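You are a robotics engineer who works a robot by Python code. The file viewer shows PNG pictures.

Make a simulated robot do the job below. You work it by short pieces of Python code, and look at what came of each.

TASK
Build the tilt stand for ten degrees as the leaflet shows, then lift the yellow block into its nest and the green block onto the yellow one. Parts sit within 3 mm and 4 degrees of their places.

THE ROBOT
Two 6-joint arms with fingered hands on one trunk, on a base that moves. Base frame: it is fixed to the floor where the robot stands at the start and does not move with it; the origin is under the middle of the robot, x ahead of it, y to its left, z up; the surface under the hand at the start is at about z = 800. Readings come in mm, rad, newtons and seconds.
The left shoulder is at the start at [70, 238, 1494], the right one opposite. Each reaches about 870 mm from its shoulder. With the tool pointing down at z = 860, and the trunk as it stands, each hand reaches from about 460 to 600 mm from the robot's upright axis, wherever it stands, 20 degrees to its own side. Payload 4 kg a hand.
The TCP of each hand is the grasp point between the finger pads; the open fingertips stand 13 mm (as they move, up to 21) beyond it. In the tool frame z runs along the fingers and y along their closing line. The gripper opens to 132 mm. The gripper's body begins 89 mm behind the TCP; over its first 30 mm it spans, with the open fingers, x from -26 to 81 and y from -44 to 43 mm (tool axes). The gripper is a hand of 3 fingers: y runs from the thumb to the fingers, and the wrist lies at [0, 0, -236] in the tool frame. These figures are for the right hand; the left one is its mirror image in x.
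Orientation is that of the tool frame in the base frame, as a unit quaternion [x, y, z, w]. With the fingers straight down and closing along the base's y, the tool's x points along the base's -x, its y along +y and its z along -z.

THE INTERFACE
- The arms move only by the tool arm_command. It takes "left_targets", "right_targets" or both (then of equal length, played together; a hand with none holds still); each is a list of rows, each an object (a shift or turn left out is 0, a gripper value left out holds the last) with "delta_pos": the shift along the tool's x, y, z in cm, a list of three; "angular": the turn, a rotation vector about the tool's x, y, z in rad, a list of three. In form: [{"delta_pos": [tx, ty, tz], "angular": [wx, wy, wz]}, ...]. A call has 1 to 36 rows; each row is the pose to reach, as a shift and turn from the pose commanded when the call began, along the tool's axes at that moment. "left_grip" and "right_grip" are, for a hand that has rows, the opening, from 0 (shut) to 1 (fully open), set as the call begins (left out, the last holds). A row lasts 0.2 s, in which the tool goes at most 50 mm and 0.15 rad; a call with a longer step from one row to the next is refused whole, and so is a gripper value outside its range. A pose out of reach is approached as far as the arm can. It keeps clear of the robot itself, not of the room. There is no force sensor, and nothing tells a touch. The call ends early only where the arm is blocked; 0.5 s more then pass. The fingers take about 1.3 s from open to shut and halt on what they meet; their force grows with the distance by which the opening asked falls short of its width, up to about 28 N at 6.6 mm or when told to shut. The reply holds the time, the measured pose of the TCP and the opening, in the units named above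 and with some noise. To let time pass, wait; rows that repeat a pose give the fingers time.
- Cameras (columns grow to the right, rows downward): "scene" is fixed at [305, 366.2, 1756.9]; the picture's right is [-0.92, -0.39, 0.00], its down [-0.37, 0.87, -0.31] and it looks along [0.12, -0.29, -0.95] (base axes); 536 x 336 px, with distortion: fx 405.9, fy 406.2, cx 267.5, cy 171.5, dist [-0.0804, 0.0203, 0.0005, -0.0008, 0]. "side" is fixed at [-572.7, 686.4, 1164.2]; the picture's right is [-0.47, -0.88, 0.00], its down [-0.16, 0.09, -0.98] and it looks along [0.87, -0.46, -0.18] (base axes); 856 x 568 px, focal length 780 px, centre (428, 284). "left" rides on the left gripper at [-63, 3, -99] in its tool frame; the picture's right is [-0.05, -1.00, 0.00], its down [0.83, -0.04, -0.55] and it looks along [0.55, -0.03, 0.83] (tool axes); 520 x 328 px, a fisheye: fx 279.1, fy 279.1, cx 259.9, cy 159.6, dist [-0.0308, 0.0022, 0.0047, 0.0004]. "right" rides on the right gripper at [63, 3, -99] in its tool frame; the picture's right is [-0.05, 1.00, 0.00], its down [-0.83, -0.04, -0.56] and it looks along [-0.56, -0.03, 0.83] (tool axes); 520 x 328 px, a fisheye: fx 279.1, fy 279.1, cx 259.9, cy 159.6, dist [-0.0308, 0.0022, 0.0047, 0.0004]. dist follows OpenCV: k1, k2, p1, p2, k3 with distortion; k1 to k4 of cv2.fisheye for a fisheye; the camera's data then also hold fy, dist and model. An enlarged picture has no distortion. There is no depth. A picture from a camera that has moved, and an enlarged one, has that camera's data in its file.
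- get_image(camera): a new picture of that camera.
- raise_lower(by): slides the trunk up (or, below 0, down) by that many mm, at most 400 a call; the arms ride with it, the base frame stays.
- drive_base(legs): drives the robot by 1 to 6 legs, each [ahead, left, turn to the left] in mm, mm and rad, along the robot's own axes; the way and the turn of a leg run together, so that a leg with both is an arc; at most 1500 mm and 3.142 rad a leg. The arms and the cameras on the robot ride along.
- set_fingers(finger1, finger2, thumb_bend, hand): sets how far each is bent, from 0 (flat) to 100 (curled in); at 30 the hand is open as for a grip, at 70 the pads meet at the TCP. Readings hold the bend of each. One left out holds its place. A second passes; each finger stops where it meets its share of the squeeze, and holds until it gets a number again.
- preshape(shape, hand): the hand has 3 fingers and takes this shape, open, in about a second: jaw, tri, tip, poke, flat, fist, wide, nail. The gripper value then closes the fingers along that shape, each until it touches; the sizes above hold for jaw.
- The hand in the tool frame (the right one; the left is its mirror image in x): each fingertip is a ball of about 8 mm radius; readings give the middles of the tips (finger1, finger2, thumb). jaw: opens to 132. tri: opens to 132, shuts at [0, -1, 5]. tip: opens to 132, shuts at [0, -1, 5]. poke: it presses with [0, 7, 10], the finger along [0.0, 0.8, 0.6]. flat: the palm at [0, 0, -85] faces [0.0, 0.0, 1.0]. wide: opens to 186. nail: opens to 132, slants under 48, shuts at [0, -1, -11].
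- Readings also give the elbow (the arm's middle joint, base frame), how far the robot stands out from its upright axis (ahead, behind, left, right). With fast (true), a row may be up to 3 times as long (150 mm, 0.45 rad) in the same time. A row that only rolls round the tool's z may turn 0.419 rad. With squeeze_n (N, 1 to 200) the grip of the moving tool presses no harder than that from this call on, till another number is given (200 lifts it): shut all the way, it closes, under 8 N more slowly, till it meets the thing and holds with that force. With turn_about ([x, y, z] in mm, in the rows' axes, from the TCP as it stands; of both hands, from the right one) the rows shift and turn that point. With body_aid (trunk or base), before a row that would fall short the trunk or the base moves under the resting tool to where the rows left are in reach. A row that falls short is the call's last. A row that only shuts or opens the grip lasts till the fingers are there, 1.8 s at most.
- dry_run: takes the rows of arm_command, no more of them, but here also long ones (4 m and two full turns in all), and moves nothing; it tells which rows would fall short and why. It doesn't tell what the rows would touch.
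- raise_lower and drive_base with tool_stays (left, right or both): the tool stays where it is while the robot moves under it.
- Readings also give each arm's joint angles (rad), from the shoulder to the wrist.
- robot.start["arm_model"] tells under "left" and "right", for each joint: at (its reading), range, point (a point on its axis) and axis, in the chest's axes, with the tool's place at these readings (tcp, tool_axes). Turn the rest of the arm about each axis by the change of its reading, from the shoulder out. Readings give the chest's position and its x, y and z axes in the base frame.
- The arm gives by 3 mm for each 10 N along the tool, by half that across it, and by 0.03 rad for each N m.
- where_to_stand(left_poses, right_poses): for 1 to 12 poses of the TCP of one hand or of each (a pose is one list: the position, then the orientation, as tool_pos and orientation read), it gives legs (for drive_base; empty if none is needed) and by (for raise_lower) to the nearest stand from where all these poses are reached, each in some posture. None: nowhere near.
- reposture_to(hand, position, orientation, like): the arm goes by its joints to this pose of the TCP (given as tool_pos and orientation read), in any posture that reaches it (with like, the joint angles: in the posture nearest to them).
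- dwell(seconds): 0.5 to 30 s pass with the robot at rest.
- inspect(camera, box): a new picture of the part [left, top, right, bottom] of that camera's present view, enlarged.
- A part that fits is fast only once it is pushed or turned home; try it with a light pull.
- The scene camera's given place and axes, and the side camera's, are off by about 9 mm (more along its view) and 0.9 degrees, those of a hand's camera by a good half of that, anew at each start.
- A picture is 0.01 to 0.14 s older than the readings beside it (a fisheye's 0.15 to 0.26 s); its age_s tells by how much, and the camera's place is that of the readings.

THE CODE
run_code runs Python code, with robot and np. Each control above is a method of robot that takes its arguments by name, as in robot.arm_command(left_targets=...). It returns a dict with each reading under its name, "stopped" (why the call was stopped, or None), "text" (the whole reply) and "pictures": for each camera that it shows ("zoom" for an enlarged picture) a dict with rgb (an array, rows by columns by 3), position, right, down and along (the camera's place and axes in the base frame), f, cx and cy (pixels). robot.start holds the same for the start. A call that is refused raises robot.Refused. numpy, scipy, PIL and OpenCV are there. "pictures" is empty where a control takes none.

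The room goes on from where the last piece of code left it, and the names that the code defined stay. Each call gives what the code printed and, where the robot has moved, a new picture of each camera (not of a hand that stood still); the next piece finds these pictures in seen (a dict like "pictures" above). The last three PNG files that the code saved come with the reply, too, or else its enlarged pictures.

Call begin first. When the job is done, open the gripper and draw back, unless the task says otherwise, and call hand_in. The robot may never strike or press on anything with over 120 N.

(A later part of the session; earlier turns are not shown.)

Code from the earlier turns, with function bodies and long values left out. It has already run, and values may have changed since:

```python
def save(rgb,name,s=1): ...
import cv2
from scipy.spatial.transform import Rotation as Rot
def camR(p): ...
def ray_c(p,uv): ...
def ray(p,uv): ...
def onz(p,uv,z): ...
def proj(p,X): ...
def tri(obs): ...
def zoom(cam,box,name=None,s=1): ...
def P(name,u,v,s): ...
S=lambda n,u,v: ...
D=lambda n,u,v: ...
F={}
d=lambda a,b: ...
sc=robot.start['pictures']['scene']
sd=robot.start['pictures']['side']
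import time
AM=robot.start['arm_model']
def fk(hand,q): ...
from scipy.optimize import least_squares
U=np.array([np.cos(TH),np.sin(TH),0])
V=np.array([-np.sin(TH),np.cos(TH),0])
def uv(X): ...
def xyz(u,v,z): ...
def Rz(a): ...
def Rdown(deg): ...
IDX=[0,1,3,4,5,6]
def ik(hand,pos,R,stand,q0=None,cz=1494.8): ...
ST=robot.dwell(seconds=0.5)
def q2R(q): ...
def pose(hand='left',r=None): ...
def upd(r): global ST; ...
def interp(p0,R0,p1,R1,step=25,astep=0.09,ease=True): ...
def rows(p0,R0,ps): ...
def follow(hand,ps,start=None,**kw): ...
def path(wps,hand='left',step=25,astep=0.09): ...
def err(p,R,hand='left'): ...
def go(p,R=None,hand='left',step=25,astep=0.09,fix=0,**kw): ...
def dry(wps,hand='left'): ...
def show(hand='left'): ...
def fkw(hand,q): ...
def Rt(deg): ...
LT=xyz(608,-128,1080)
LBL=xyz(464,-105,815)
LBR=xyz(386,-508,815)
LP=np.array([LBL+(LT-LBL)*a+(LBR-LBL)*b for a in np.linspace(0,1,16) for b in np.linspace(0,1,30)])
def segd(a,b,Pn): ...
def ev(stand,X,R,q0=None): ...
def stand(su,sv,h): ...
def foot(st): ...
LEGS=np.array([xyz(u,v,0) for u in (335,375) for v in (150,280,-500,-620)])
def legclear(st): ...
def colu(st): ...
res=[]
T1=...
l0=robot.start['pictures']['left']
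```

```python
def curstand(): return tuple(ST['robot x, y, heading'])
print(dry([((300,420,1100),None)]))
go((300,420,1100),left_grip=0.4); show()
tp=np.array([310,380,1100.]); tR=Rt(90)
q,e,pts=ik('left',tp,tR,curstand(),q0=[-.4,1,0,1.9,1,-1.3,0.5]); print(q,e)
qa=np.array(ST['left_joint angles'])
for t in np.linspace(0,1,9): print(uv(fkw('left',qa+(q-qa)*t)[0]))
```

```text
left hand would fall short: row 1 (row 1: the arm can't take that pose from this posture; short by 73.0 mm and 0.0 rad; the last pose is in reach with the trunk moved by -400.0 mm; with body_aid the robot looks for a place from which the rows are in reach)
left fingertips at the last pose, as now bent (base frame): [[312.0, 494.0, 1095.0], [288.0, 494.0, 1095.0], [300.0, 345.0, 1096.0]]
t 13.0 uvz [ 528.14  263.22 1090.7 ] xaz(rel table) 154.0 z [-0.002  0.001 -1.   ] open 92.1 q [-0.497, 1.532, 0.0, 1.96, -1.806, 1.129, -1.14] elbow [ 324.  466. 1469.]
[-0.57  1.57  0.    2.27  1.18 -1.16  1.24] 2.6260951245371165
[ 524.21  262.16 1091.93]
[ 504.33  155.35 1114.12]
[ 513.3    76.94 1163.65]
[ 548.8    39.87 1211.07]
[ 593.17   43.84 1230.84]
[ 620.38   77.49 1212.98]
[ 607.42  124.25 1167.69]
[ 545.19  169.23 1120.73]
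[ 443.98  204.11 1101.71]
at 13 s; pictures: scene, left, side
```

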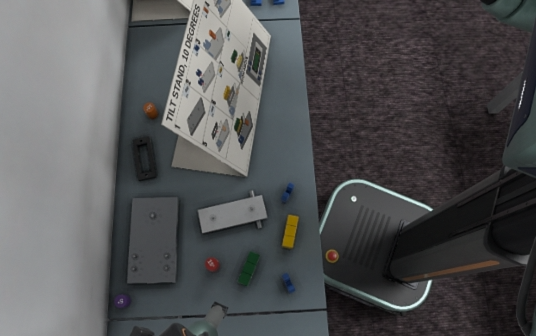

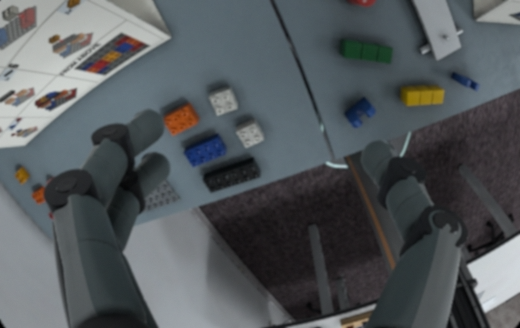

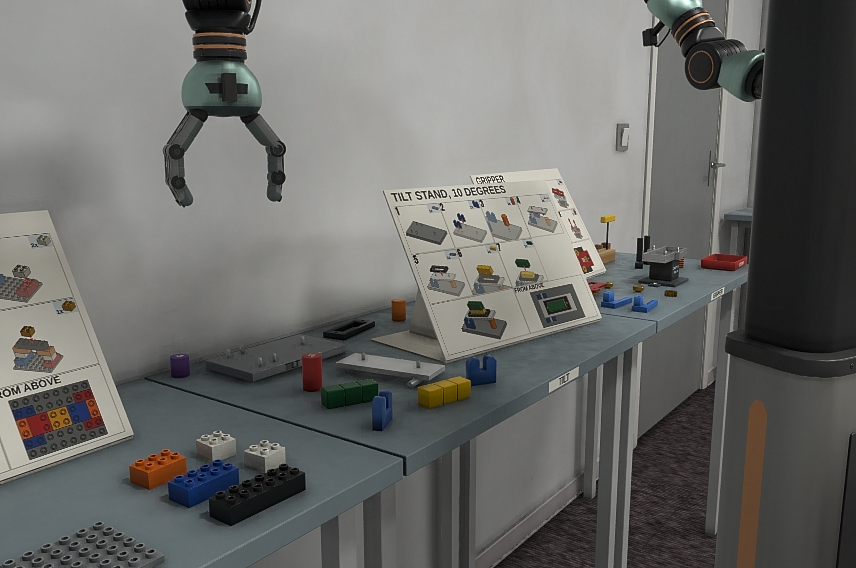

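```python
print(ST['text'][:500]); print([k for k in ST.keys()])
tp=np.array([400,340,1030.]); tR=Rt(90)
q,e,pts=ik('left',tp,tR,curstand(),q0=[-.1,.3,0,1.9,.3,-1.6,0.5]); print(q,e)
qa=np.array(ST['left_joint angles'])
for t in np.linspace(0,1,9): print(uv(fkw('left',qa+(q-qa)*t)[0]))
print('lego leaflet corner',uv(tri([(l0,(174,42)),(sd,(133,437))])[0]))
```

```text
time: 13.0
left_tool_pos: [359.3, 468.1, 1090.7]
left_orientation: [0.0, 1.0, 0.0, -0.001]
left_opening: 92.1
left_shape: jaw
left_bend: [45.0, 45.0, 40.0]
left_fingertips: [[-12.6, 47.4, 4.4], [11.8, 48.6, 6.5], [0.0, -55.8, 4.7]]
left_joint angles: [-0.497, 1.532, 0.0, 1.96, -1.806, 1.129, -1.14]
left_elbow: [87.1, 560.4, 1469.4]
left hand out of reach, approached as far as the arm can: row 2 (row 2: the arm can't take that pose from this posture; short by 10.0 mm and 0.0 rad)
right_tool_pos: 
['stopped', 'text', 'time', 'left_tool_pos', 'left_orientation', 'left_opening', 'left_shape', 'left_bend', 'left_fingertips', 'left_joint angles', 'left_elbow', 'left hand out of reach, approached as far as the arm can', 'right_tool_pos', 'right_orientation', 'right_opening', 'right_shape', 'right_bend', 'right_fingertips', 'right_joint angles', 'right_elbow', "left joints allow a turn about the tool's z of", 'trunk travel left (down, up)', 'robot x, y, heading', 'stands out', 'chest position', 'chest axes', 'pictures']
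[-0.03  0.44  0.    1.92  0.46 -1.86  0.61] 1.090444718505118e-13
[ 524.21  262.16 1091.93]
[ 548.72  138.37 1117.71]
[ 606.57   70.65 1191.12]
[ 676.49   79.24 1259.54]
[ 729.29  141.45 1276.18]
[ 740.79  207.15 1227.12]
[ 700.82  230.34 1138.61]
[ 615.87  196.71 1059.91]
[ 506.41  130.   1032.46]
lego leaflet corner [586.3  368.17 817.39]
at 13 s; pictures: none, as the robot has not moved
```

```python
for tp in ([300,380,1060.],[280,360,1030.],[260,340,1010.]):
  for az in (90,150):
    q,e,pts=ik('left',np.array(tp),Rt(az),curstand(),q0=[-.4,.6,0,2.1,.6,-1.6,0.5]); 
    W=np.array([uv(fkw('left',qa+(q-qa)*t)[0]) for t in np.linspace(0,1,15)])
    print(tp,az,q,round(e,1),'max u',W[:,0].max().round(),'v',W[:,1].min().round(),W[:,1].max().round(),'z',W[:,2].min().round(),W[:,2].max().round())
```

```text
[300, 380, 1060.0] 90 [-0.53  1.21  0.    2.23  0.98 -1.36  1.08] 0.0 max u 644.0 v 46.0 262.0 z 1063.0 1227.0
[300, 380, 1060.0] 150 [-0.53  1.21  0.    2.23  0.98 -1.36  2.12] 0.0 max u 645.0 v 46.0 262.0 z 1063.0 1227.0
[280, 360, 1030.0] 90 [-0.54  0.95  0.    2.24  0.78 -1.48  0.98] 0.0 max u 640.0 v 46.0 262.0 z 1033.0 1218.0
[280, 360, 1030.0] 150 [-0.54  0.95  0.    2.24  0.78 -1.48  2.03] 0.0 max u 640.0 v 46.0 262.0 z 1033.0 1218.0
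[260, 340, 1010.0] 90 [-0.57  0.78  0.    2.25  0.63 -1.53  0.91] 0.0 max u 629.0 v 46.0 262.0 z 1013.0 1207.0
[260, 340, 1010.0] 150 [-0.57  0.78  0.    2.25  0.63 -1.53  1.96] 0.0 max u 629.0 v 46.0 262.0 z 1013.0 1207.0
at 13 s; pictures: none, as the robot has not moved
```

```python
def follow(hand,ps,start=None,check=True,**kw):
    p0,R0=start or pose(hand)
    for i in range(0,len(ps),36):
        ch=ps[i:i+36]; rw=rows(p0,R0,ch)
        if check and len(ch)>3:
            t=robot.dry_run(**{hand+'_targets':rw})['text']
            if 'every row is in reach' not in t: print(t); raise RuntimeError('dry run: short')
        r=upd(robot.arm_command(**{hand+'_targets':rw},**kw))
        if r.get('stopped') or any('out of reach' in k for k in r): print(r['text']); raise RuntimeError('stopped/short')
        p0,R0=ch[-1]
    return r
tp=np.array([280,360,1030.]); tR=Rt(90)
r=upd(robot.reposture_to(hand='left',position=tp.tolist(),orientation=Rot.from_matrix(tR).as_quat().tolist(),like=[-0.54,0.95,0,2.24,0.78,-1.48,0.98]))
print(r['text']); show()
```

```text
time: 19.4
left_tool_pos: [280.9, 359.8, 1029.4]
left_orientation: [0.53, 0.848, -0.001, 0.0]
left_opening: 52.1
left_shape: jaw
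left_bend: [54.0, 54.0, 54.0]
left_fingertips: [[-12.3, 34.1, 4.9], [11.4, 34.1, 4.9], [-0.1, -35.3, 2.7]]
left_joint angles: [-0.541, 0.951, 0.0, 2.236, 0.777, -1.473, 0.983]
left_elbow: [2.4, 498.5, 1318.5]
right_tool_pos: [440.7, -225.4, 1444.7]
right_orientation: [-0.074, 0.316, 0.003, 0.946]
right_opening: 12.7
right_shape: jaw
right_bend: [66.0, 66.0, 66.0]
right_fingertips: [[12.5, 13.8, 4.6], [-12.1, 14.4, 5.3], [0.1, -15.8, 3.7]]
right_joint angles: [-0.351, 0.148, 0.0, 2.251, 0.002, 0.595, -1.571]
right_elbow: [-10.7, -282.6, 1184.6]
trunk travel left (down, up): [-940.0, 0.0]
robot x, y, heading: [-1.9, -0.3, 0.002]
stands out: [464.0, 266.0, 580.0, 338.0]
chest position: [0.5, 0.7, 1494.2]
chest axes: [[1.0, 0.0, -0.0009], [0.0, 1.0, -0.0007], [0.0009, 0.0007, 1.0]]
t 19.4 uvz [ 410.2   200.25 1029.4 ] xaz(rel table) 89.99 z [-0.002 -0.001 -1.   ] open 52.1 q [-0.541, 0.951, 0.0, 2.236, 0.777, -1.473, 0.983] elbow [ 221.  447. 1318.]
at 19 s; pictures: scene, left, side
```

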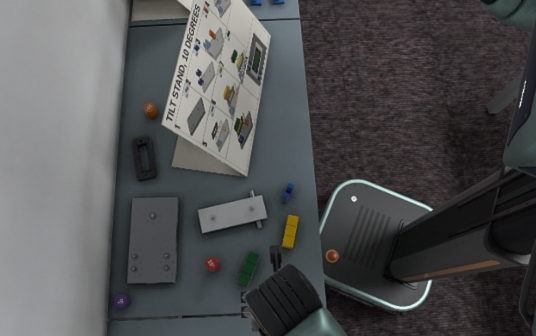

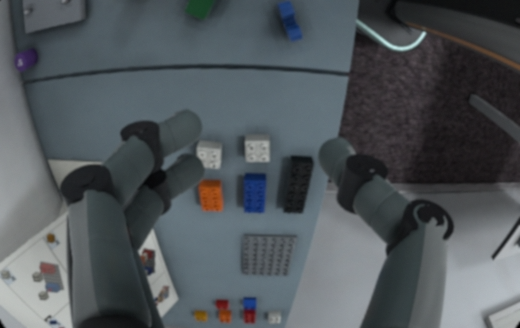

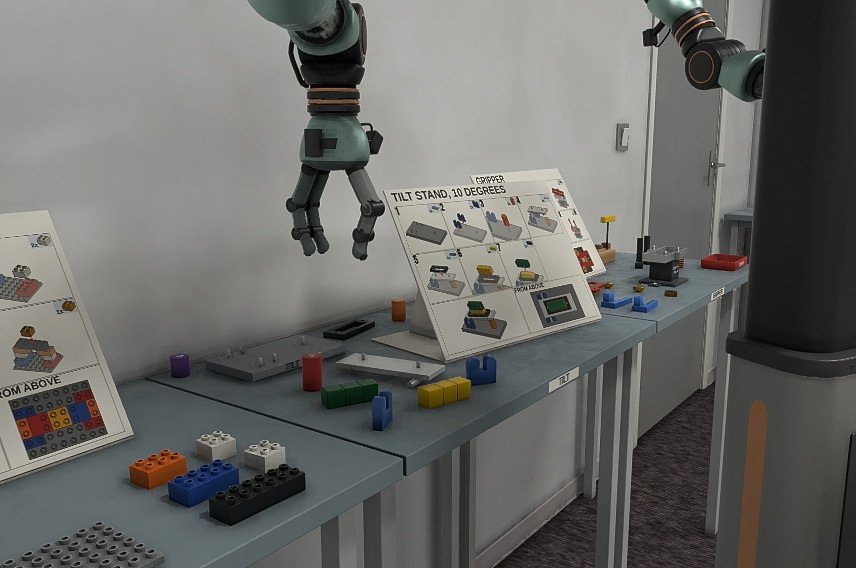

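```python
def drive_to(st,**kw):
    c=curstand(); d=Rz(c[2]).T@np.array([st[0]-c[0],st[1]-c[1],0]); dth=st[2]-c[2]
    legs=[]
    if np.linalg.norm(d)>3: legs.append([float(d[0]),float(d[1]),0.])
    if abs(dth)>0.01: legs.append([0.,0.,float(dth)])
    r=upd(robot.drive_base(legs=legs,**kw)); print(legs,ST['robot x, y, heading']); return r
r=drive_to(stand(100,-120,-26)); print(r['text']); show()
```

```text
[[144.25621722002134, -64.00681113267036, 0.0]] [140.8, -64.3, -0.001]
time: 21.5
left_tool_pos: [423.7, 294.2, 1029.4]
left_orientation: [0.532, 0.847, -0.001, -0.001]
left_opening: 52.1
left_shape: jaw
left_bend: [54.0, 54.0, 54.0]
left_fingertips: [[-12.3, 34.1, 4.9], [11.4, 34.1, 4.9], [-0.1, -35.3, 2.7]]
left_joint angles: [-0.545, 0.953, 0.0, 2.236, 0.777, -1.47, 0.984]
left_elbow: [142.9, 434.8, 1319.7]
right_tool_pos: [580.7, -292.5, 1445.5]
right_orientation: [-0.072, 0.316, -0.002, 0.946]
right_opening: 12.7
right_shape: jaw
right_bend: [66.0, 66.0, 66.0]
right_fingertips: [[12.5, 13.8, 4.6], [-12.1, 14.4, 5.3], [0.1, -15.8, 3.7]]
right_joint angles: [-0.349, 0.154, 0.0, 2.25, 0.009, 0.599, -1.576]
right_elbow: [127.7, -351.3, 1186.3]
trunk travel left (down, up): [-940.0, 0.0]
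robot x, y, heading: [140.8, -64.3, -0.001]
stands out: [465.0, 251.0, 580.0, 341.0]
chest position: [145.3, -63.9, 1494.8]
chest axes: [[1.0, -0.0044, -0.0017], [0.0044, 1.0, -0.0003], [0.0017, 0.0003, 1.0]]
t 21.5 uvz [ 509.79   78.69 1029.4 ] xaz(rel table) 89.73 z [-0.003  0.001 -1.   ] open 52.1 q [-0.545, 0.953, 0.0, 2.236, 0.777, -1.47, 0.984] elbow [ 319.  328. 1320.]
at 21 s; pictures: scene, right, left, side
```

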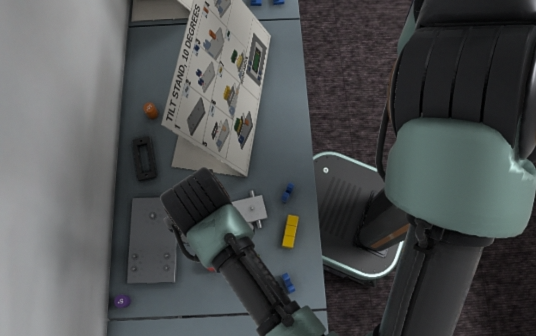

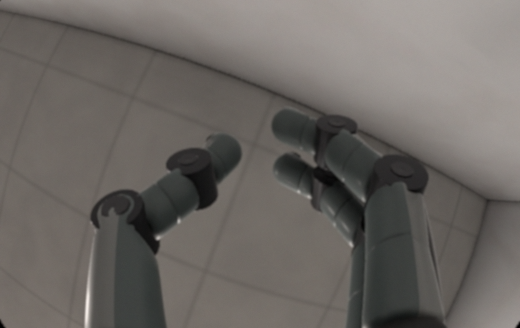

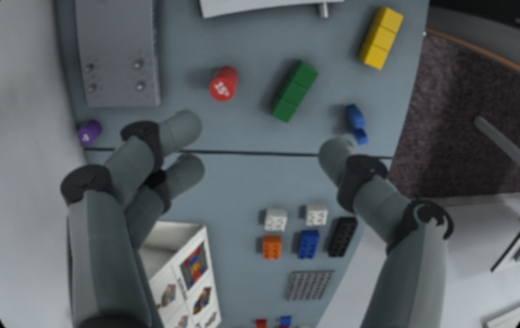

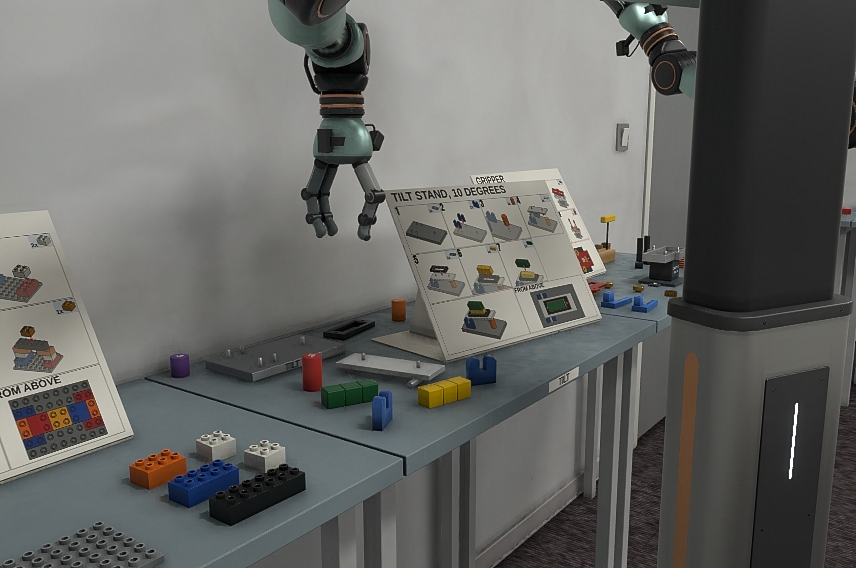

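```python
def distort(p,n):
    n=np.array(n,float).reshape(-1,2); c=np.c_[n,np.ones(len(n))]
    return proj(p,c@camR(p).T*100+np.array(p['position']))
def hires(cam,X,f=None,pad=8,maxpx=1300):
    """pinhole mosaic of the region holding the 3D points X"""
    p=robot.get_image(camera=cam)['pictures'][cam]; H,W=p['rgb'].shape[:2]
    X=np.array(X,float).reshape(-1,3); c=(X-p['position'])@camR(p); n=c[:,:2]/c[:,2:]
    pd=pad/c[:,2].mean(); lo=n.min(0)-pd; hi=n.max(0)+pd
    lo=np.maximum(lo,[-1.1,-.62]); hi=np.minimum(hi,[1.1,.62])
    f=f or min(5*p['f'],maxpx/(hi-lo).max())
    w,h=np.ceil((hi-lo)*f).astype(int); cx,cy=-lo*f
    tw,th={'left':(400,400),'right':(400,400),'side':(760,500),'scene':(470,290)}[cam]
    nx,ny=int(np.ceil(w/tw)),int(np.ceil(h/th)); acc=np.zeros((h,w,3));wt=np.zeros((h,w))
    for i in range(nx):
        for j in range(ny):
            a=lo+(hi-lo)*[i/nx,j/ny]-12/f; b=lo+(hi-lo)*[(i+1)/nx,(j+1)/ny]+12/f
            g=np.array([[x,y] for x in np.linspace(a[0],b[0],3) for y in np.linspace(a[1],b[1],3)])
            q=distort(p,g); box=np.r_[np.floor(q.min(0)),np.ceil(q.max(0))+1]; box=np.clip(box,0,[W,H,W,H])
            if box[2]-box[0]<8 or box[3]-box[1]<8: continue
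            z=robot.inspect(camera=cam,box=[int(x) for x in box])['pictures']['zoom']
            s=f/z['f']; M=np.array([[s,0,cx-s*z['cx']],[0,s,cy-s*z['cy']]]); zh,zw=z['rgb'].shape[:2]
            m=np.minimum.outer(np.minimum(np.arange(zh)+1,zh-np.arange(zh)),np.minimum(np.arange(zw)+1,zw-np.arange(zw))).clip(0,25).astype(np.float32)
            m=cv2.warpAffine(m,M,(w,h)); acc+=cv2.warpAffine(z['rgb'].astype(np.float32),M,(w,h),flags=cv2.INTER_CUBIC,borderMode=cv2.BORDER_REPLICATE)*m[...,None]; wt+=m
    out={k:p[k] for k in ('position','right','down','along')}
    out.update(rgb=np.clip(acc/np.maximum(wt,1e-6)[...,None],0,255).astype(np.uint8),f=float(f),cx=float(cx),cy=float(cy),cam=cam,tool=pose(),q=list(ST['left_joint angles']),base=curstand())
    return out
def gam(rgb,g=0.7): return (255*(rgb/255.)**g).astype(np.uint8)
def settle(t=0.5): return upd(robot.dwell(seconds=t))
go(xyz(660,50,930),Rt(90),left_grip=0.8); settle(); show()
BP=np.array([F[k] for k in ('bc1','bc2','bc3','bc4')]); BPv=np.r_[BP,BP-[0,0,30]]
VW={}
t=time.time(); VW['c1']=hires('left',BPv,pad=15); print(time.time()-t,VW['c1']['f']); save(gam(VW['c1']['rgb']),'a.png')
```

```text
t 24.4 uvz [660.04  48.68 932.  ] xaz(rel table) 89.58 z [-0.002 -0.001 -1.   ] open 105.5 q [0.047, 0.44, 0.0, 1.482, 0.438, -1.538, 0.415] elbow [ 366.  168. 1206.]
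19.13521671295166 1395.5
at 24 s; pictures: scene, left, side, a.png
```

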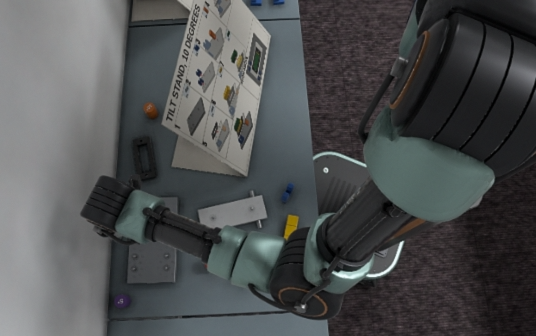

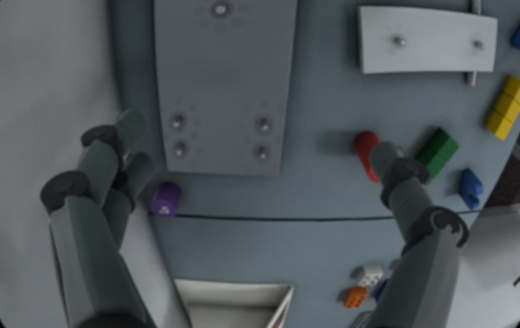

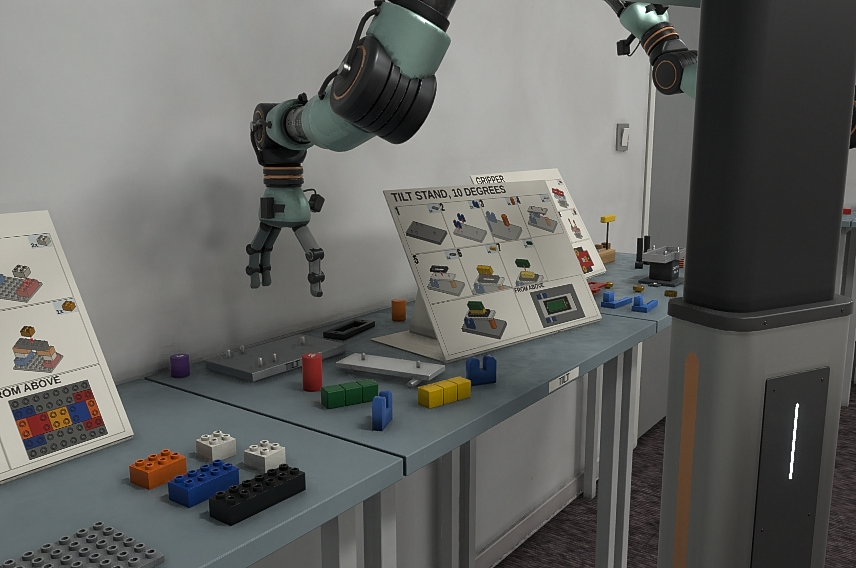

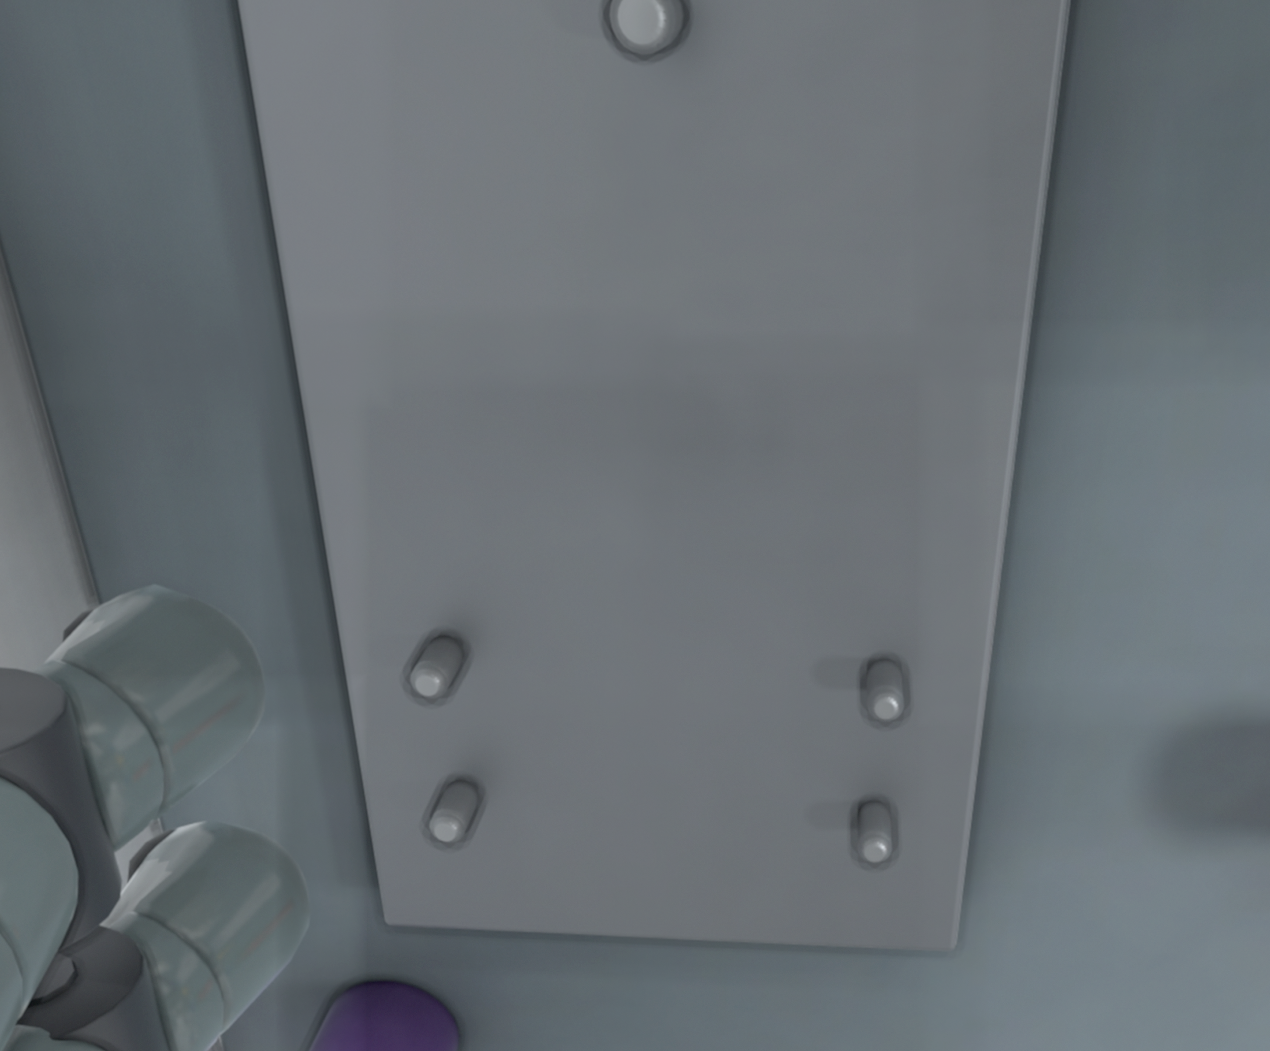

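```python
PK=['pinFar1','pinFar2','pinNear1','pinNear2','pinPost']; PP=np.array([F[k] for k in PK])-[0,0,12]
def tilt(R,axis,deg): return Rot.from_rotvec(np.array(axis)*np.radians(deg)).as_matrix()@R
def view(name,p,R,X,f=1000,pad=18,**kw):
    go(p,R,**kw); settle(0.7); VW[name]=hires('left',X,f=f,pad=pad); show(); save(gam(VW[name]['rgb']),name+'.png')
view('c2',xyz(680,25,905),Rt(90),PP,left_grip=1.0)
view('c3',xyz(660,50,925),Rt(10),PP)
view('c4',xyz(650,70,925),Rt(-50),PP)
```

```text
t 26.1 uvz [680.18  24.28 903.1 ] xaz(rel table) 90.4 z [ 0.004  0.    -1.   ] open 132.1 q [0.157, 0.347, 0.0, 1.295, 0.344, -1.463, 0.37] elbow [ 385.  125. 1200.]
t 30.9 uvz [659.6   52.57 925.6 ] xaz(rel table) 10.11 z [ 0.002 -0.    -1.   ] open 132.1 q [0.044, 0.443, 0.0, 1.466, 0.445, -1.518, -0.979] elbow [ 364.  168. 1209.]
t 34.9 uvz [650.45  68.71 925.1 ] xaz(rel table) -49.9 z [-0.001 -0.002 -1.   ] open 132.1 q [-0.009, 0.49, 0.0, 1.499, 0.494, -1.499, -2.016] elbow [ 359.  186. 1212.]
at 35 s; pictures: scene, left, side, c2.png, c3.png, c4.png
```

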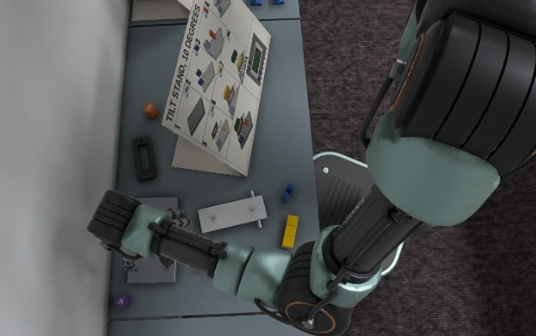

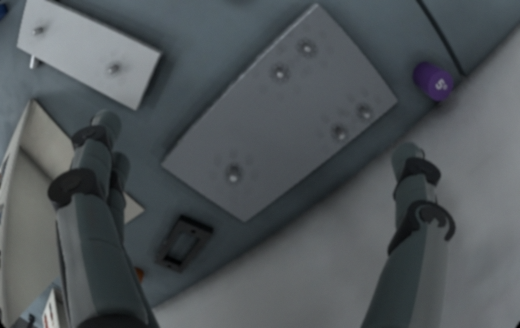

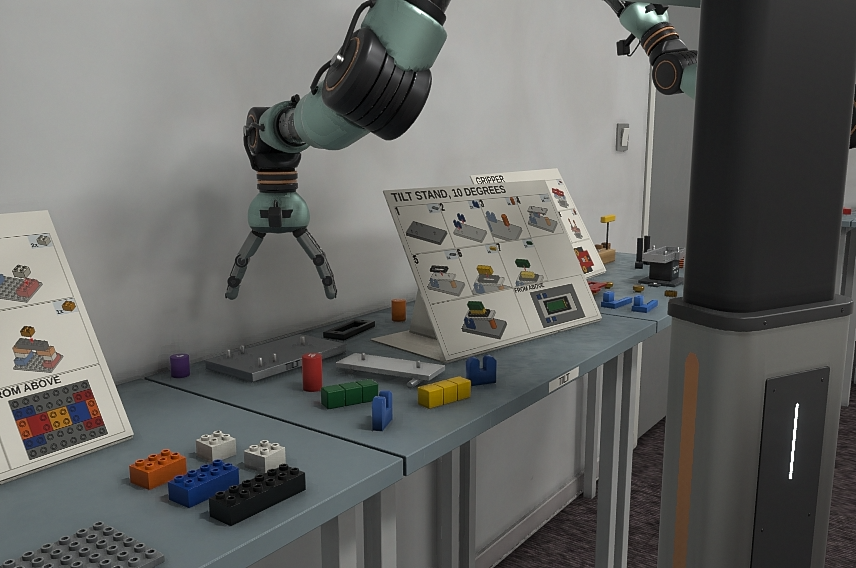

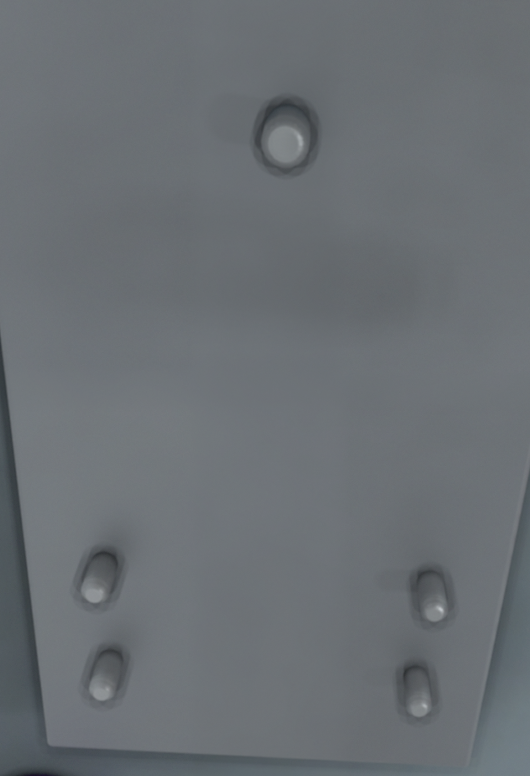

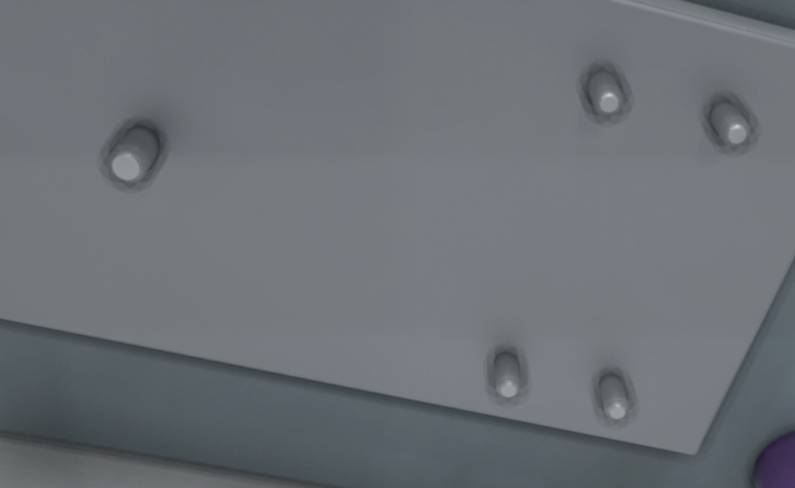

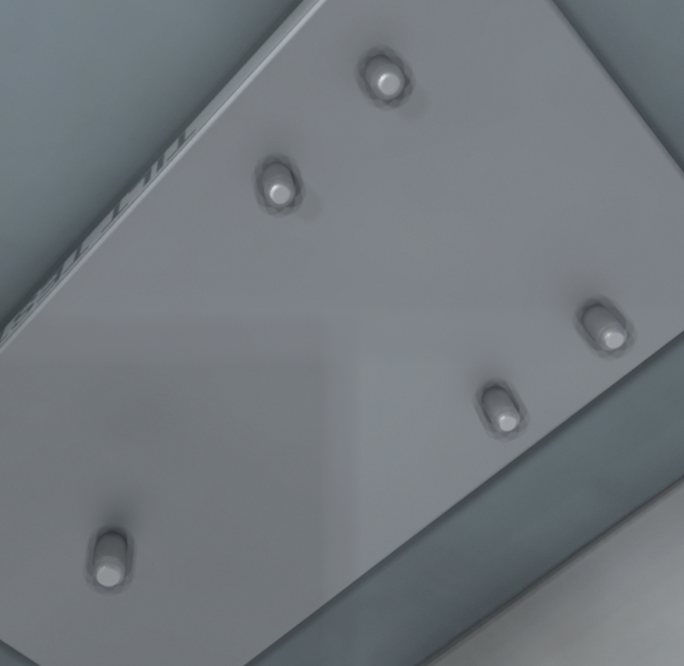

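```python
view('c5',xyz(650,40,925),Rt(160),PP)
view('c6',xyz(650,70,925),Rt(220),PP)
view('c7',xyz(660,70,905),tilt(Rt(90),U,-25),PP)
```

```text
left hand would fall short: row 14, 15, 16, 17, 18, 19, 20, 21, 22, 23, 24, 25, 26, 27, 28, 29, 30, 31, 32, 33 (row 14: joint 6 at its end (1 is at the shoulder); short by 2.0 mm and 0.105 rad; another posture of the arm reaches the last pose; with body_aid the robot looks for a place from which the rows are in reach)
left fingertips at the last pose, as now bent (base frame): [[571.0, 397.0, 920.0], [547.0, 394.0, 920.0], [574.0, 247.0, 920.0]]
Traceback (most recent call last):
  File "code22", line 2, in <module>
    view('c5',xyz(650,40,925),Rt(160),PP)
    ~~~~^^^^^^^^^^^^^^^^^^^^^^^^^^^^^^^^^
  File "code21", line 5, in view
    go(p,R,**kw); settle(0.7); VW[name]=hires('left',X,f=f,pad=pad); show(); save(gam(VW[name]['rgb']),name+'.png')
    ~~^^^^^^^^^^
  File "code10", line 37, in go
    r=follow(hand,path([(p,R)],hand,step,astep),**kw)
  File "code18", line 8, in follow
    if 'every row is in reach' not in t: print(t); raise RuntimeError('dry run: short')
                                                   ^^^^^^^^^^^^^^^^^^^^^^^^^^^^^^^^^^^^
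RuntimeError: dry run: short
at 35 s; pictures: scene, side
```

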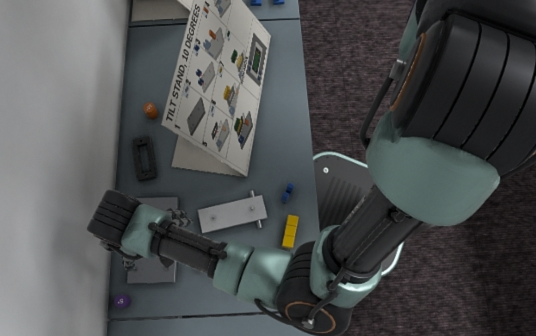

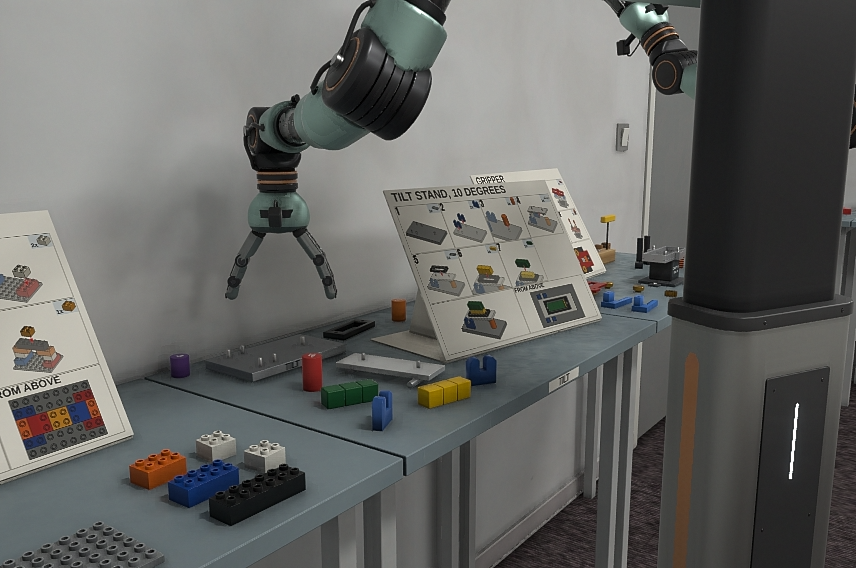

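```python
view('c8',xyz(660,40,915),tilt(Rt(60),V,-22),PP)
view('c9',xyz(660,50,1000),Rt(90),PP,f=1300)
view('c10',xyz(670,85,885),Rt(90),PP[:4],f=1000)
```

```text
t 41.1 uvz [659.09  41.03 915.1 ] xaz(rel table) 61.61 z [ 0.372 -0.    -0.928] open 132.1 q [-0.197, 0.372, 0.0, 1.672, 0.169, -1.138, 0.021] elbow [ 290.  177. 1198.]
t 44.4 uvz [ 661.09   51.29 1000.2 ] xaz(rel table) 89.83 z [ 0.006 -0.001 -1.   ] open 132.1 q [0.035, 0.545, 0.0, 1.686, 0.546, -1.698, 0.515] elbow [ 375.  194. 1222.]
t 47.0 uvz [668.15  84.01 884.1 ] xaz(rel table) 90.4 z [-0.002 -0.001 -1.   ] open 132.1 q [0.075, 0.461, 0.0, 1.264, 0.469, -1.372, 0.326] elbow [ 376.  167. 1211.]
at 47 s; pictures: scene, left, side, c8.png, c9.png, c10.png
```

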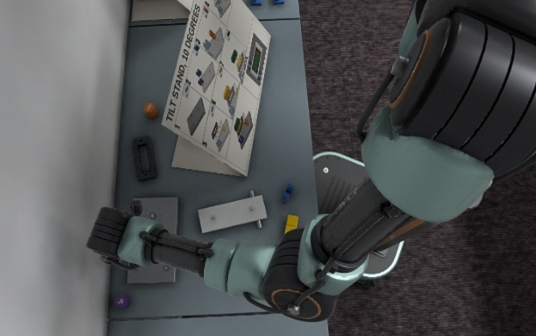

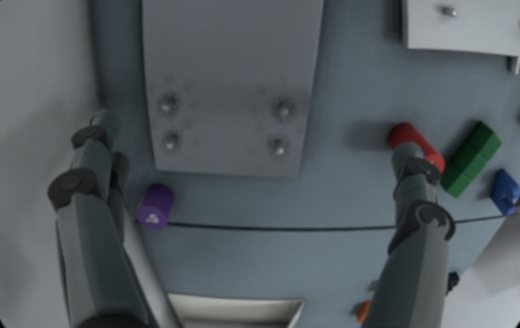

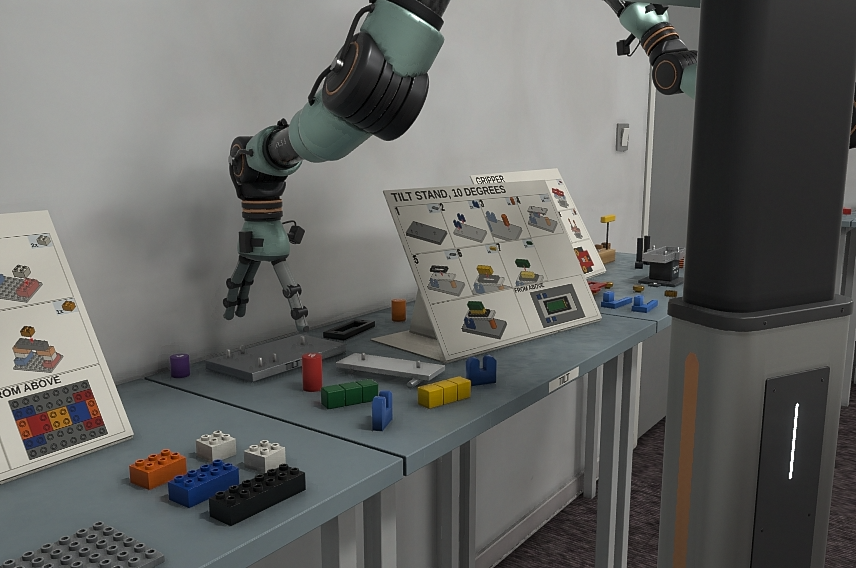

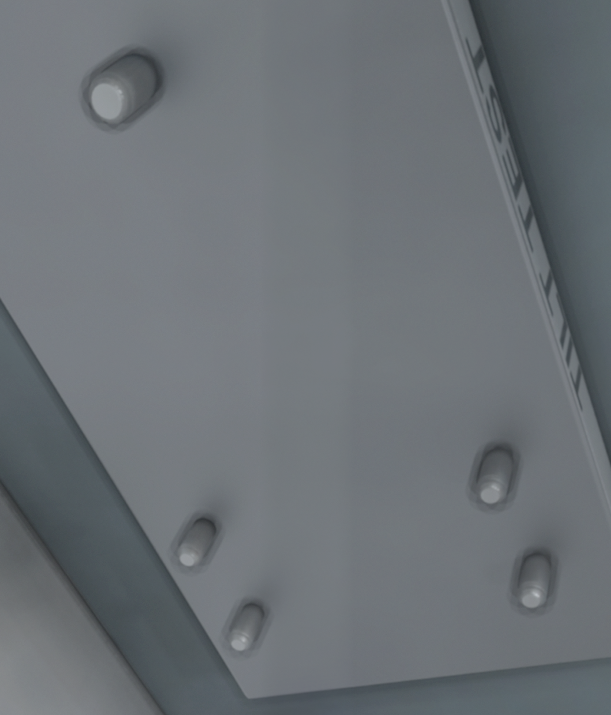

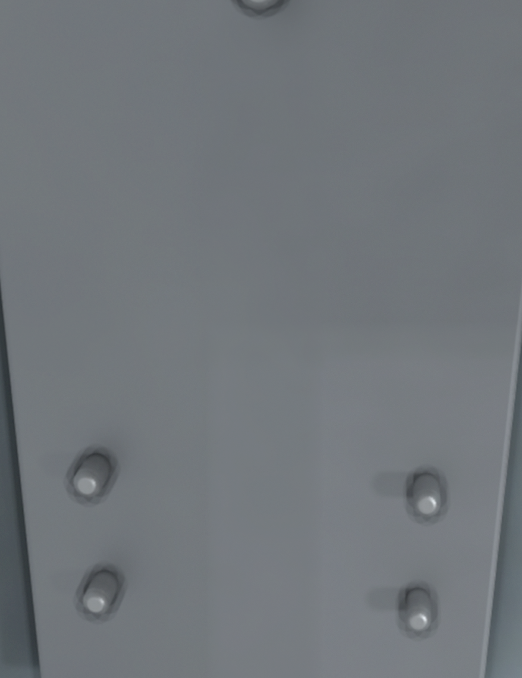

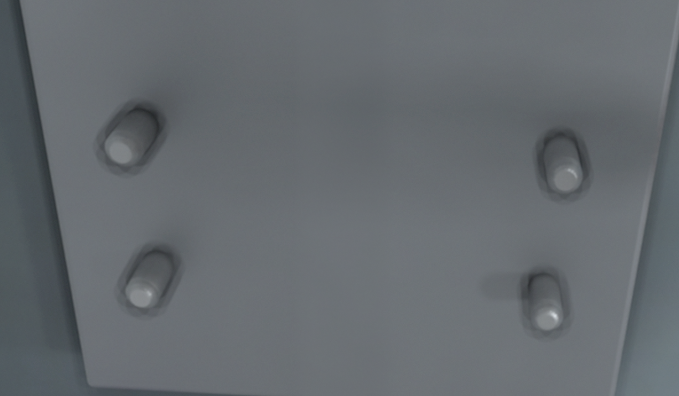

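```python
go(xyz(655,50,930))
view('c5',xyz(650,40,925),Rt(160),PP)
view('c6',xyz(650,70,925),Rt(220),PP)
go(xyz(650,60,935),Rt(90))
view('c7',xyz(660,70,915),tilt(Rt(90),U,-25),PP)
```

```text
t 53.1 uvz [650.65  39.69 926.1 ] xaz(rel table) 159.84 z [-0.003 -0.003 -1.   ] open 132.1 q [0.033, 0.412, 0.0, 1.499, 0.412, -1.539, 1.648] elbow [ 360.  159. 1202.]
t 57.1 uvz [648.91  70.58 924.5 ] xaz(rel table) -140.34 z [ 0.002  0.004 -1.   ] open 132.1 q [-0.012, 0.489, 0.0, 1.501, 0.485, -1.497, 2.69] elbow [ 356.  186. 1212.]
t 65.9 uvz [659.47  70.77 913.5 ] xaz(rel table) 89.99 z [-0.004 -0.421 -0.907] open 132.1 q [-0.056, 0.661, 0.0, 1.278, 1.145, -1.197, 0.126] elbow [ 369.  235. 1241.]
at 66 s; pictures: scene, left, side, c5.png, c6.png, c7.png
```

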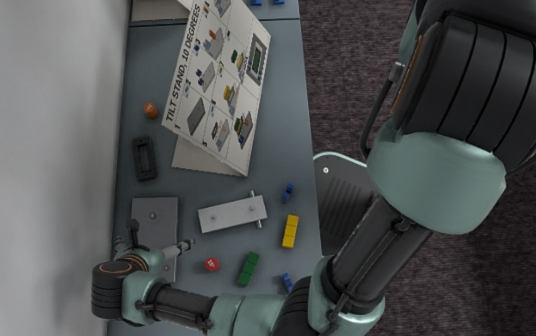

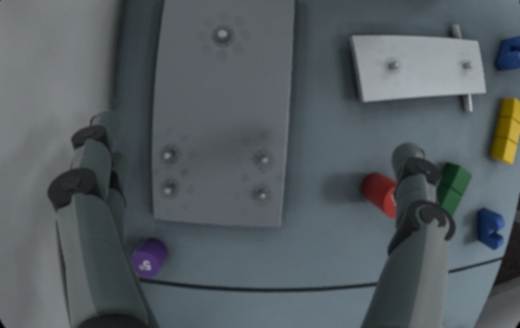

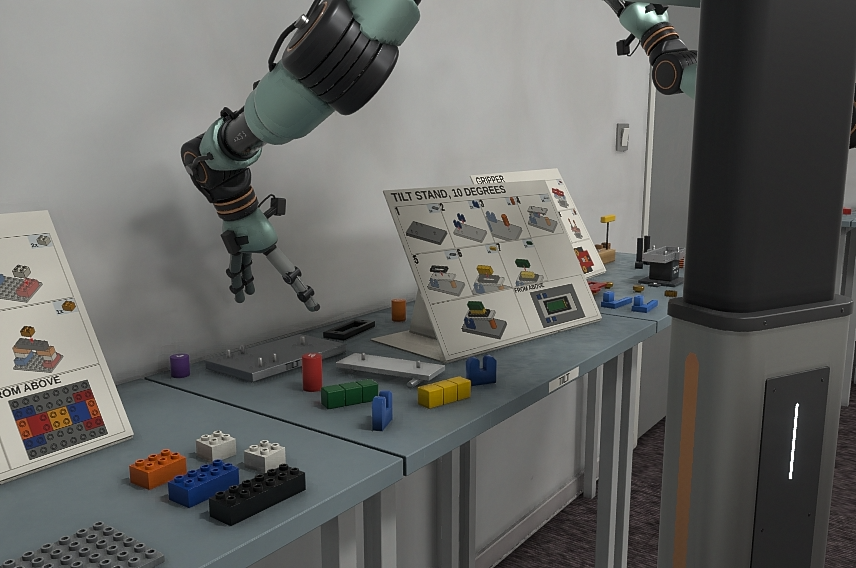

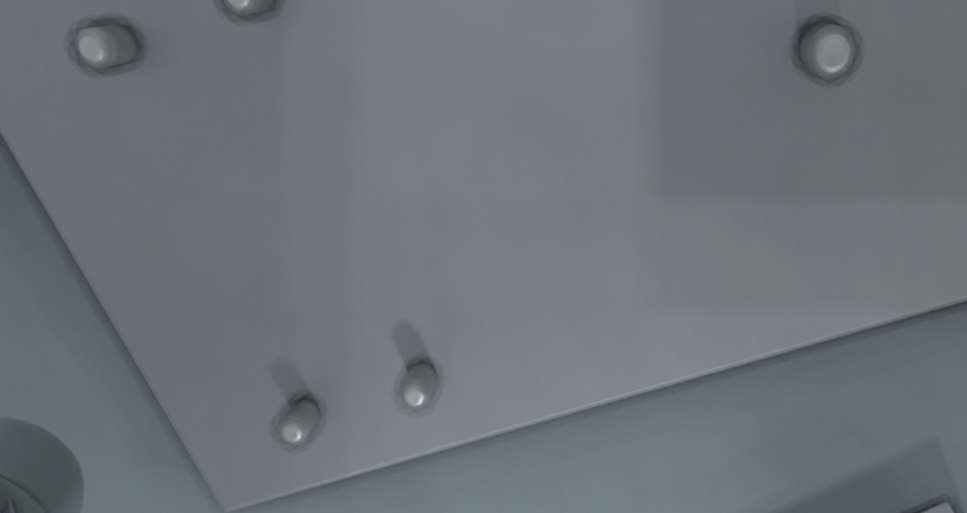

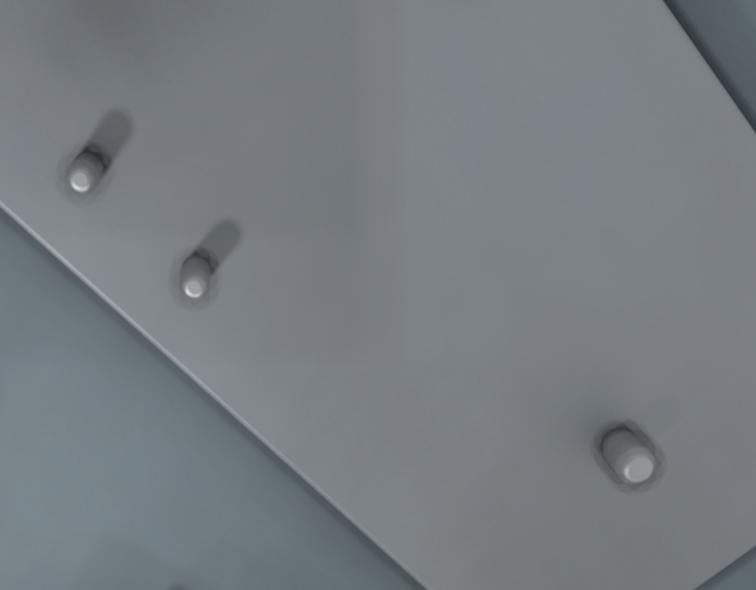

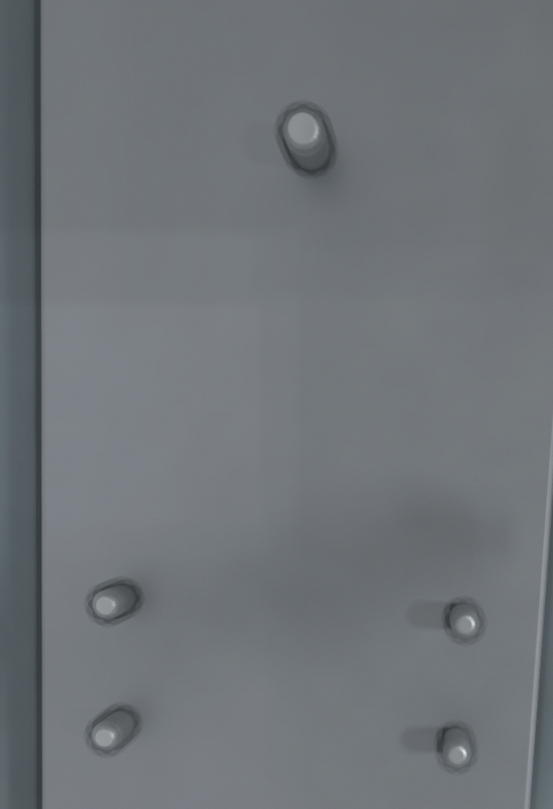

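```python
OB={ # Far1,Far2,Near1,Near2,Post
'c1':[(445,829),(426,683),(874,850),(885,707),(640,20)],
'c2':[(101,690),(94,593),(418,707),(433,611),(285,144)],
'c3':[(616,410),(508,388),(737,133),(609,102),(125,167)],
'c4':[(613,339),(507,422),(387,83),(280,192),(108,575)],
'c5':[(90,47),None,(291,433),(413,395),(832,51)],
'c6':[None,None,(79,180),(193,286),(638,468)],
'c7':[(103,737),(104,605),(457,754),(465,623),(302,128)],
'c8':[(239,642),(187,557),(531,598),(490,493),(106,100)],
'c9':[(95,604),(86,486),(418,621),(427,505),None],
'c10':[(140,296),(119,152),(547,319),(565,180),None]}
def corr(p,x):
    "apply a correction (shift, rotvec in the camera's axes)"
    R=camR(p); R2=R@Rot.from_rotvec(x[3:6]).as_matrix(); o=dict(p)
    o.update(position=np.array(p['position'])+R@x[:3],right=R2[:,0],down=R2[:,1],along=R2[:,2])
    if len(x)>6:
        o['f']=p['f']*(1+x[6])
    return o
def resid(x,ob=OB,verbose=False):
    Pn=x[7:22].reshape(5,3); out=[]
    for k,o in ob.items():
        c=corr(VW[k],x[:7]); q=proj(c,Pn); dep=(Pn-c['position'])@c['along']
        e=[(q[i]-o[i])*dep[i]/c['f'] for i in range(5) if o[i] is not None]
        if verbose: print(k,np.round(np.mean(e,0),2),np.round(np.ravel(e),2))
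        out+=list(np.ravel(e))
    return np.array(out)
for wf in (1e4,1):
    r=least_squares(lambda x:np.r_[resid(x),x[6]*wf],np.r_[np.zeros(7),PP.ravel()],x_scale=np.r_[1,1,1,.01,.01,.01,.01,np.ones(15)])
    print('cam',r.x[:3],np.degrees(r.x[3:6]),r.x[6]*100,'rms',np.sqrt(np.mean(r.fun**2))); resid(r.x,verbose=True)
    Pn=r.x[7:].reshape(5,3); print(np.array([uv(p) for p in Pn]))
    if wf>1: X0=r.x.copy()
for k in ('c1','c5','c7'):
    p,R=VW[k]['tool']; print(R.T@(VW[k]['position']-p),(R.T@camR(VW[k])).T.round(4).tolist())
```

```text
cam [-2.19 -3.33 -2.81] [-0.05  0.25  0.9 ] 3.79469214615071e-05 rms 0.5181567276821123
c1 [-0.  -0.2] [ 0.09 -0.17  0.05 -0.11 -0.06 -0.32 -0.14 -0.32  0.04 -0.07]
c2 [ 0.7  -0.41] [ 0.48 -0.04  0.29 -0.37  0.98 -0.38  0.96 -0.48  0.78 -0.78]
c3 [-1.23  0.34] [-1.37  0.39 -1.38  0.6  -1.18  0.28 -1.05  0.24 -1.15  0.18]
c4 [ 0.53 -0.69] [ 0.1  -0.75  0.4  -0.82  0.83 -0.7   0.58 -0.59  0.76 -0.57]
c5 [-0.61 -0.13] [-0.61 -0.26 -0.73 -0.17 -0.63 -0.03 -0.47 -0.06]
c6 [0.39 0.5 ] [ 0.68  0.53  0.59  0.52 -0.11  0.47]
c7 [-0.41 -0.12] [-0.17 -0.4  -0.39 -0.26 -0.44 -0.06 -0.55  0.18 -0.52 -0.08]
c8 [0.29 0.41] [0.03 0.27 0.21 0.49 0.32 0.16 0.42 0.28 0.49 0.85]
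c9 [0.37 0.24] [0.37 0.12 0.21 0.11 0.54 0.42 0.37 0.29]
c10 [0.1  0.36] [ 0.22  0.4   0.36  0.38 -0.05  0.36 -0.13  0.28]
[[729.37 112.19 827.76]
 [728.9   84.52 827.65]
 [655.66 114.39 827.49]
 [655.09  86.55 827.29]
 [689.69  -8.27 828.94]]
cam [-2.02 -2.95 -5.56] [0.04 0.2  0.91] 1.3652125610160348 rms 0.5127161678637293
c1 [-0.03 -0.18] [-0.05 -0.18  0.02 -0.11 -0.06 -0.29 -0.13 -0.32  0.06  0.02]
c2 [ 0.68 -0.38] [ 0.38 -0.02  0.3  -0.34  1.   -0.3   0.99 -0.43  0.72 -0.82]
c3 [-1.2   0.33] [-1.23  0.45 -1.33  0.65 -1.15  0.24 -1.05  0.23 -1.24  0.08]
c4 [ 0.54 -0.69] [ 0.2  -0.84  0.47 -0.81  0.79 -0.67  0.58 -0.6   0.68 -0.53]
c5 [-0.58 -0.06] [-0.32 -0.02 -0.79 -0.23 -0.67 -0.03 -0.54  0.03]
c6 [0.42 0.48] [ 0.69  0.56  0.56  0.52 -0.    0.37]
c7 [-0.43 -0.13] [-0.22 -0.41 -0.36 -0.32 -0.48 -0.03 -0.56  0.18 -0.52 -0.07]
c8 [0.31 0.42] [0.07 0.3  0.21 0.5  0.38 0.14 0.39 0.28 0.49 0.86]
c9 [0.31 0.15] [ 0.14  0.05  0.09 -0.01  0.59  0.38  0.44  0.19]
c10 [0.12 0.34] [ 0.28  0.33  0.55  0.41 -0.13  0.31 -0.22  0.3 ]
[[729.41 112.21 827.7 ]
 [728.84  84.47 827.78]
 [655.69 114.44 827.45]
 [655.1   86.58 827.35]
 [689.73  -8.41 828.73]]
[-63.12   2.93 -98.64] [[-0.0548, -0.9985, 0.0017], [0.8288, -0.0464, -0.5576], [0.5569, -0.0292, 0.8301]]
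[-62.25   2.97 -98.75] [[-0.0507, -0.9987, 0.0019], [0.8296, -0.0432, -0.5567], [0.5561, -0.0266, 0.8307]]
[-61.22   2.83 -99.81] [[-0.0549, -0.9985, 0.0038], [0.8293, -0.0477, -0.5567], [0.556, -0.0274, 0.8307]]
at 66 s; pictures: none, as the robot has not moved
```

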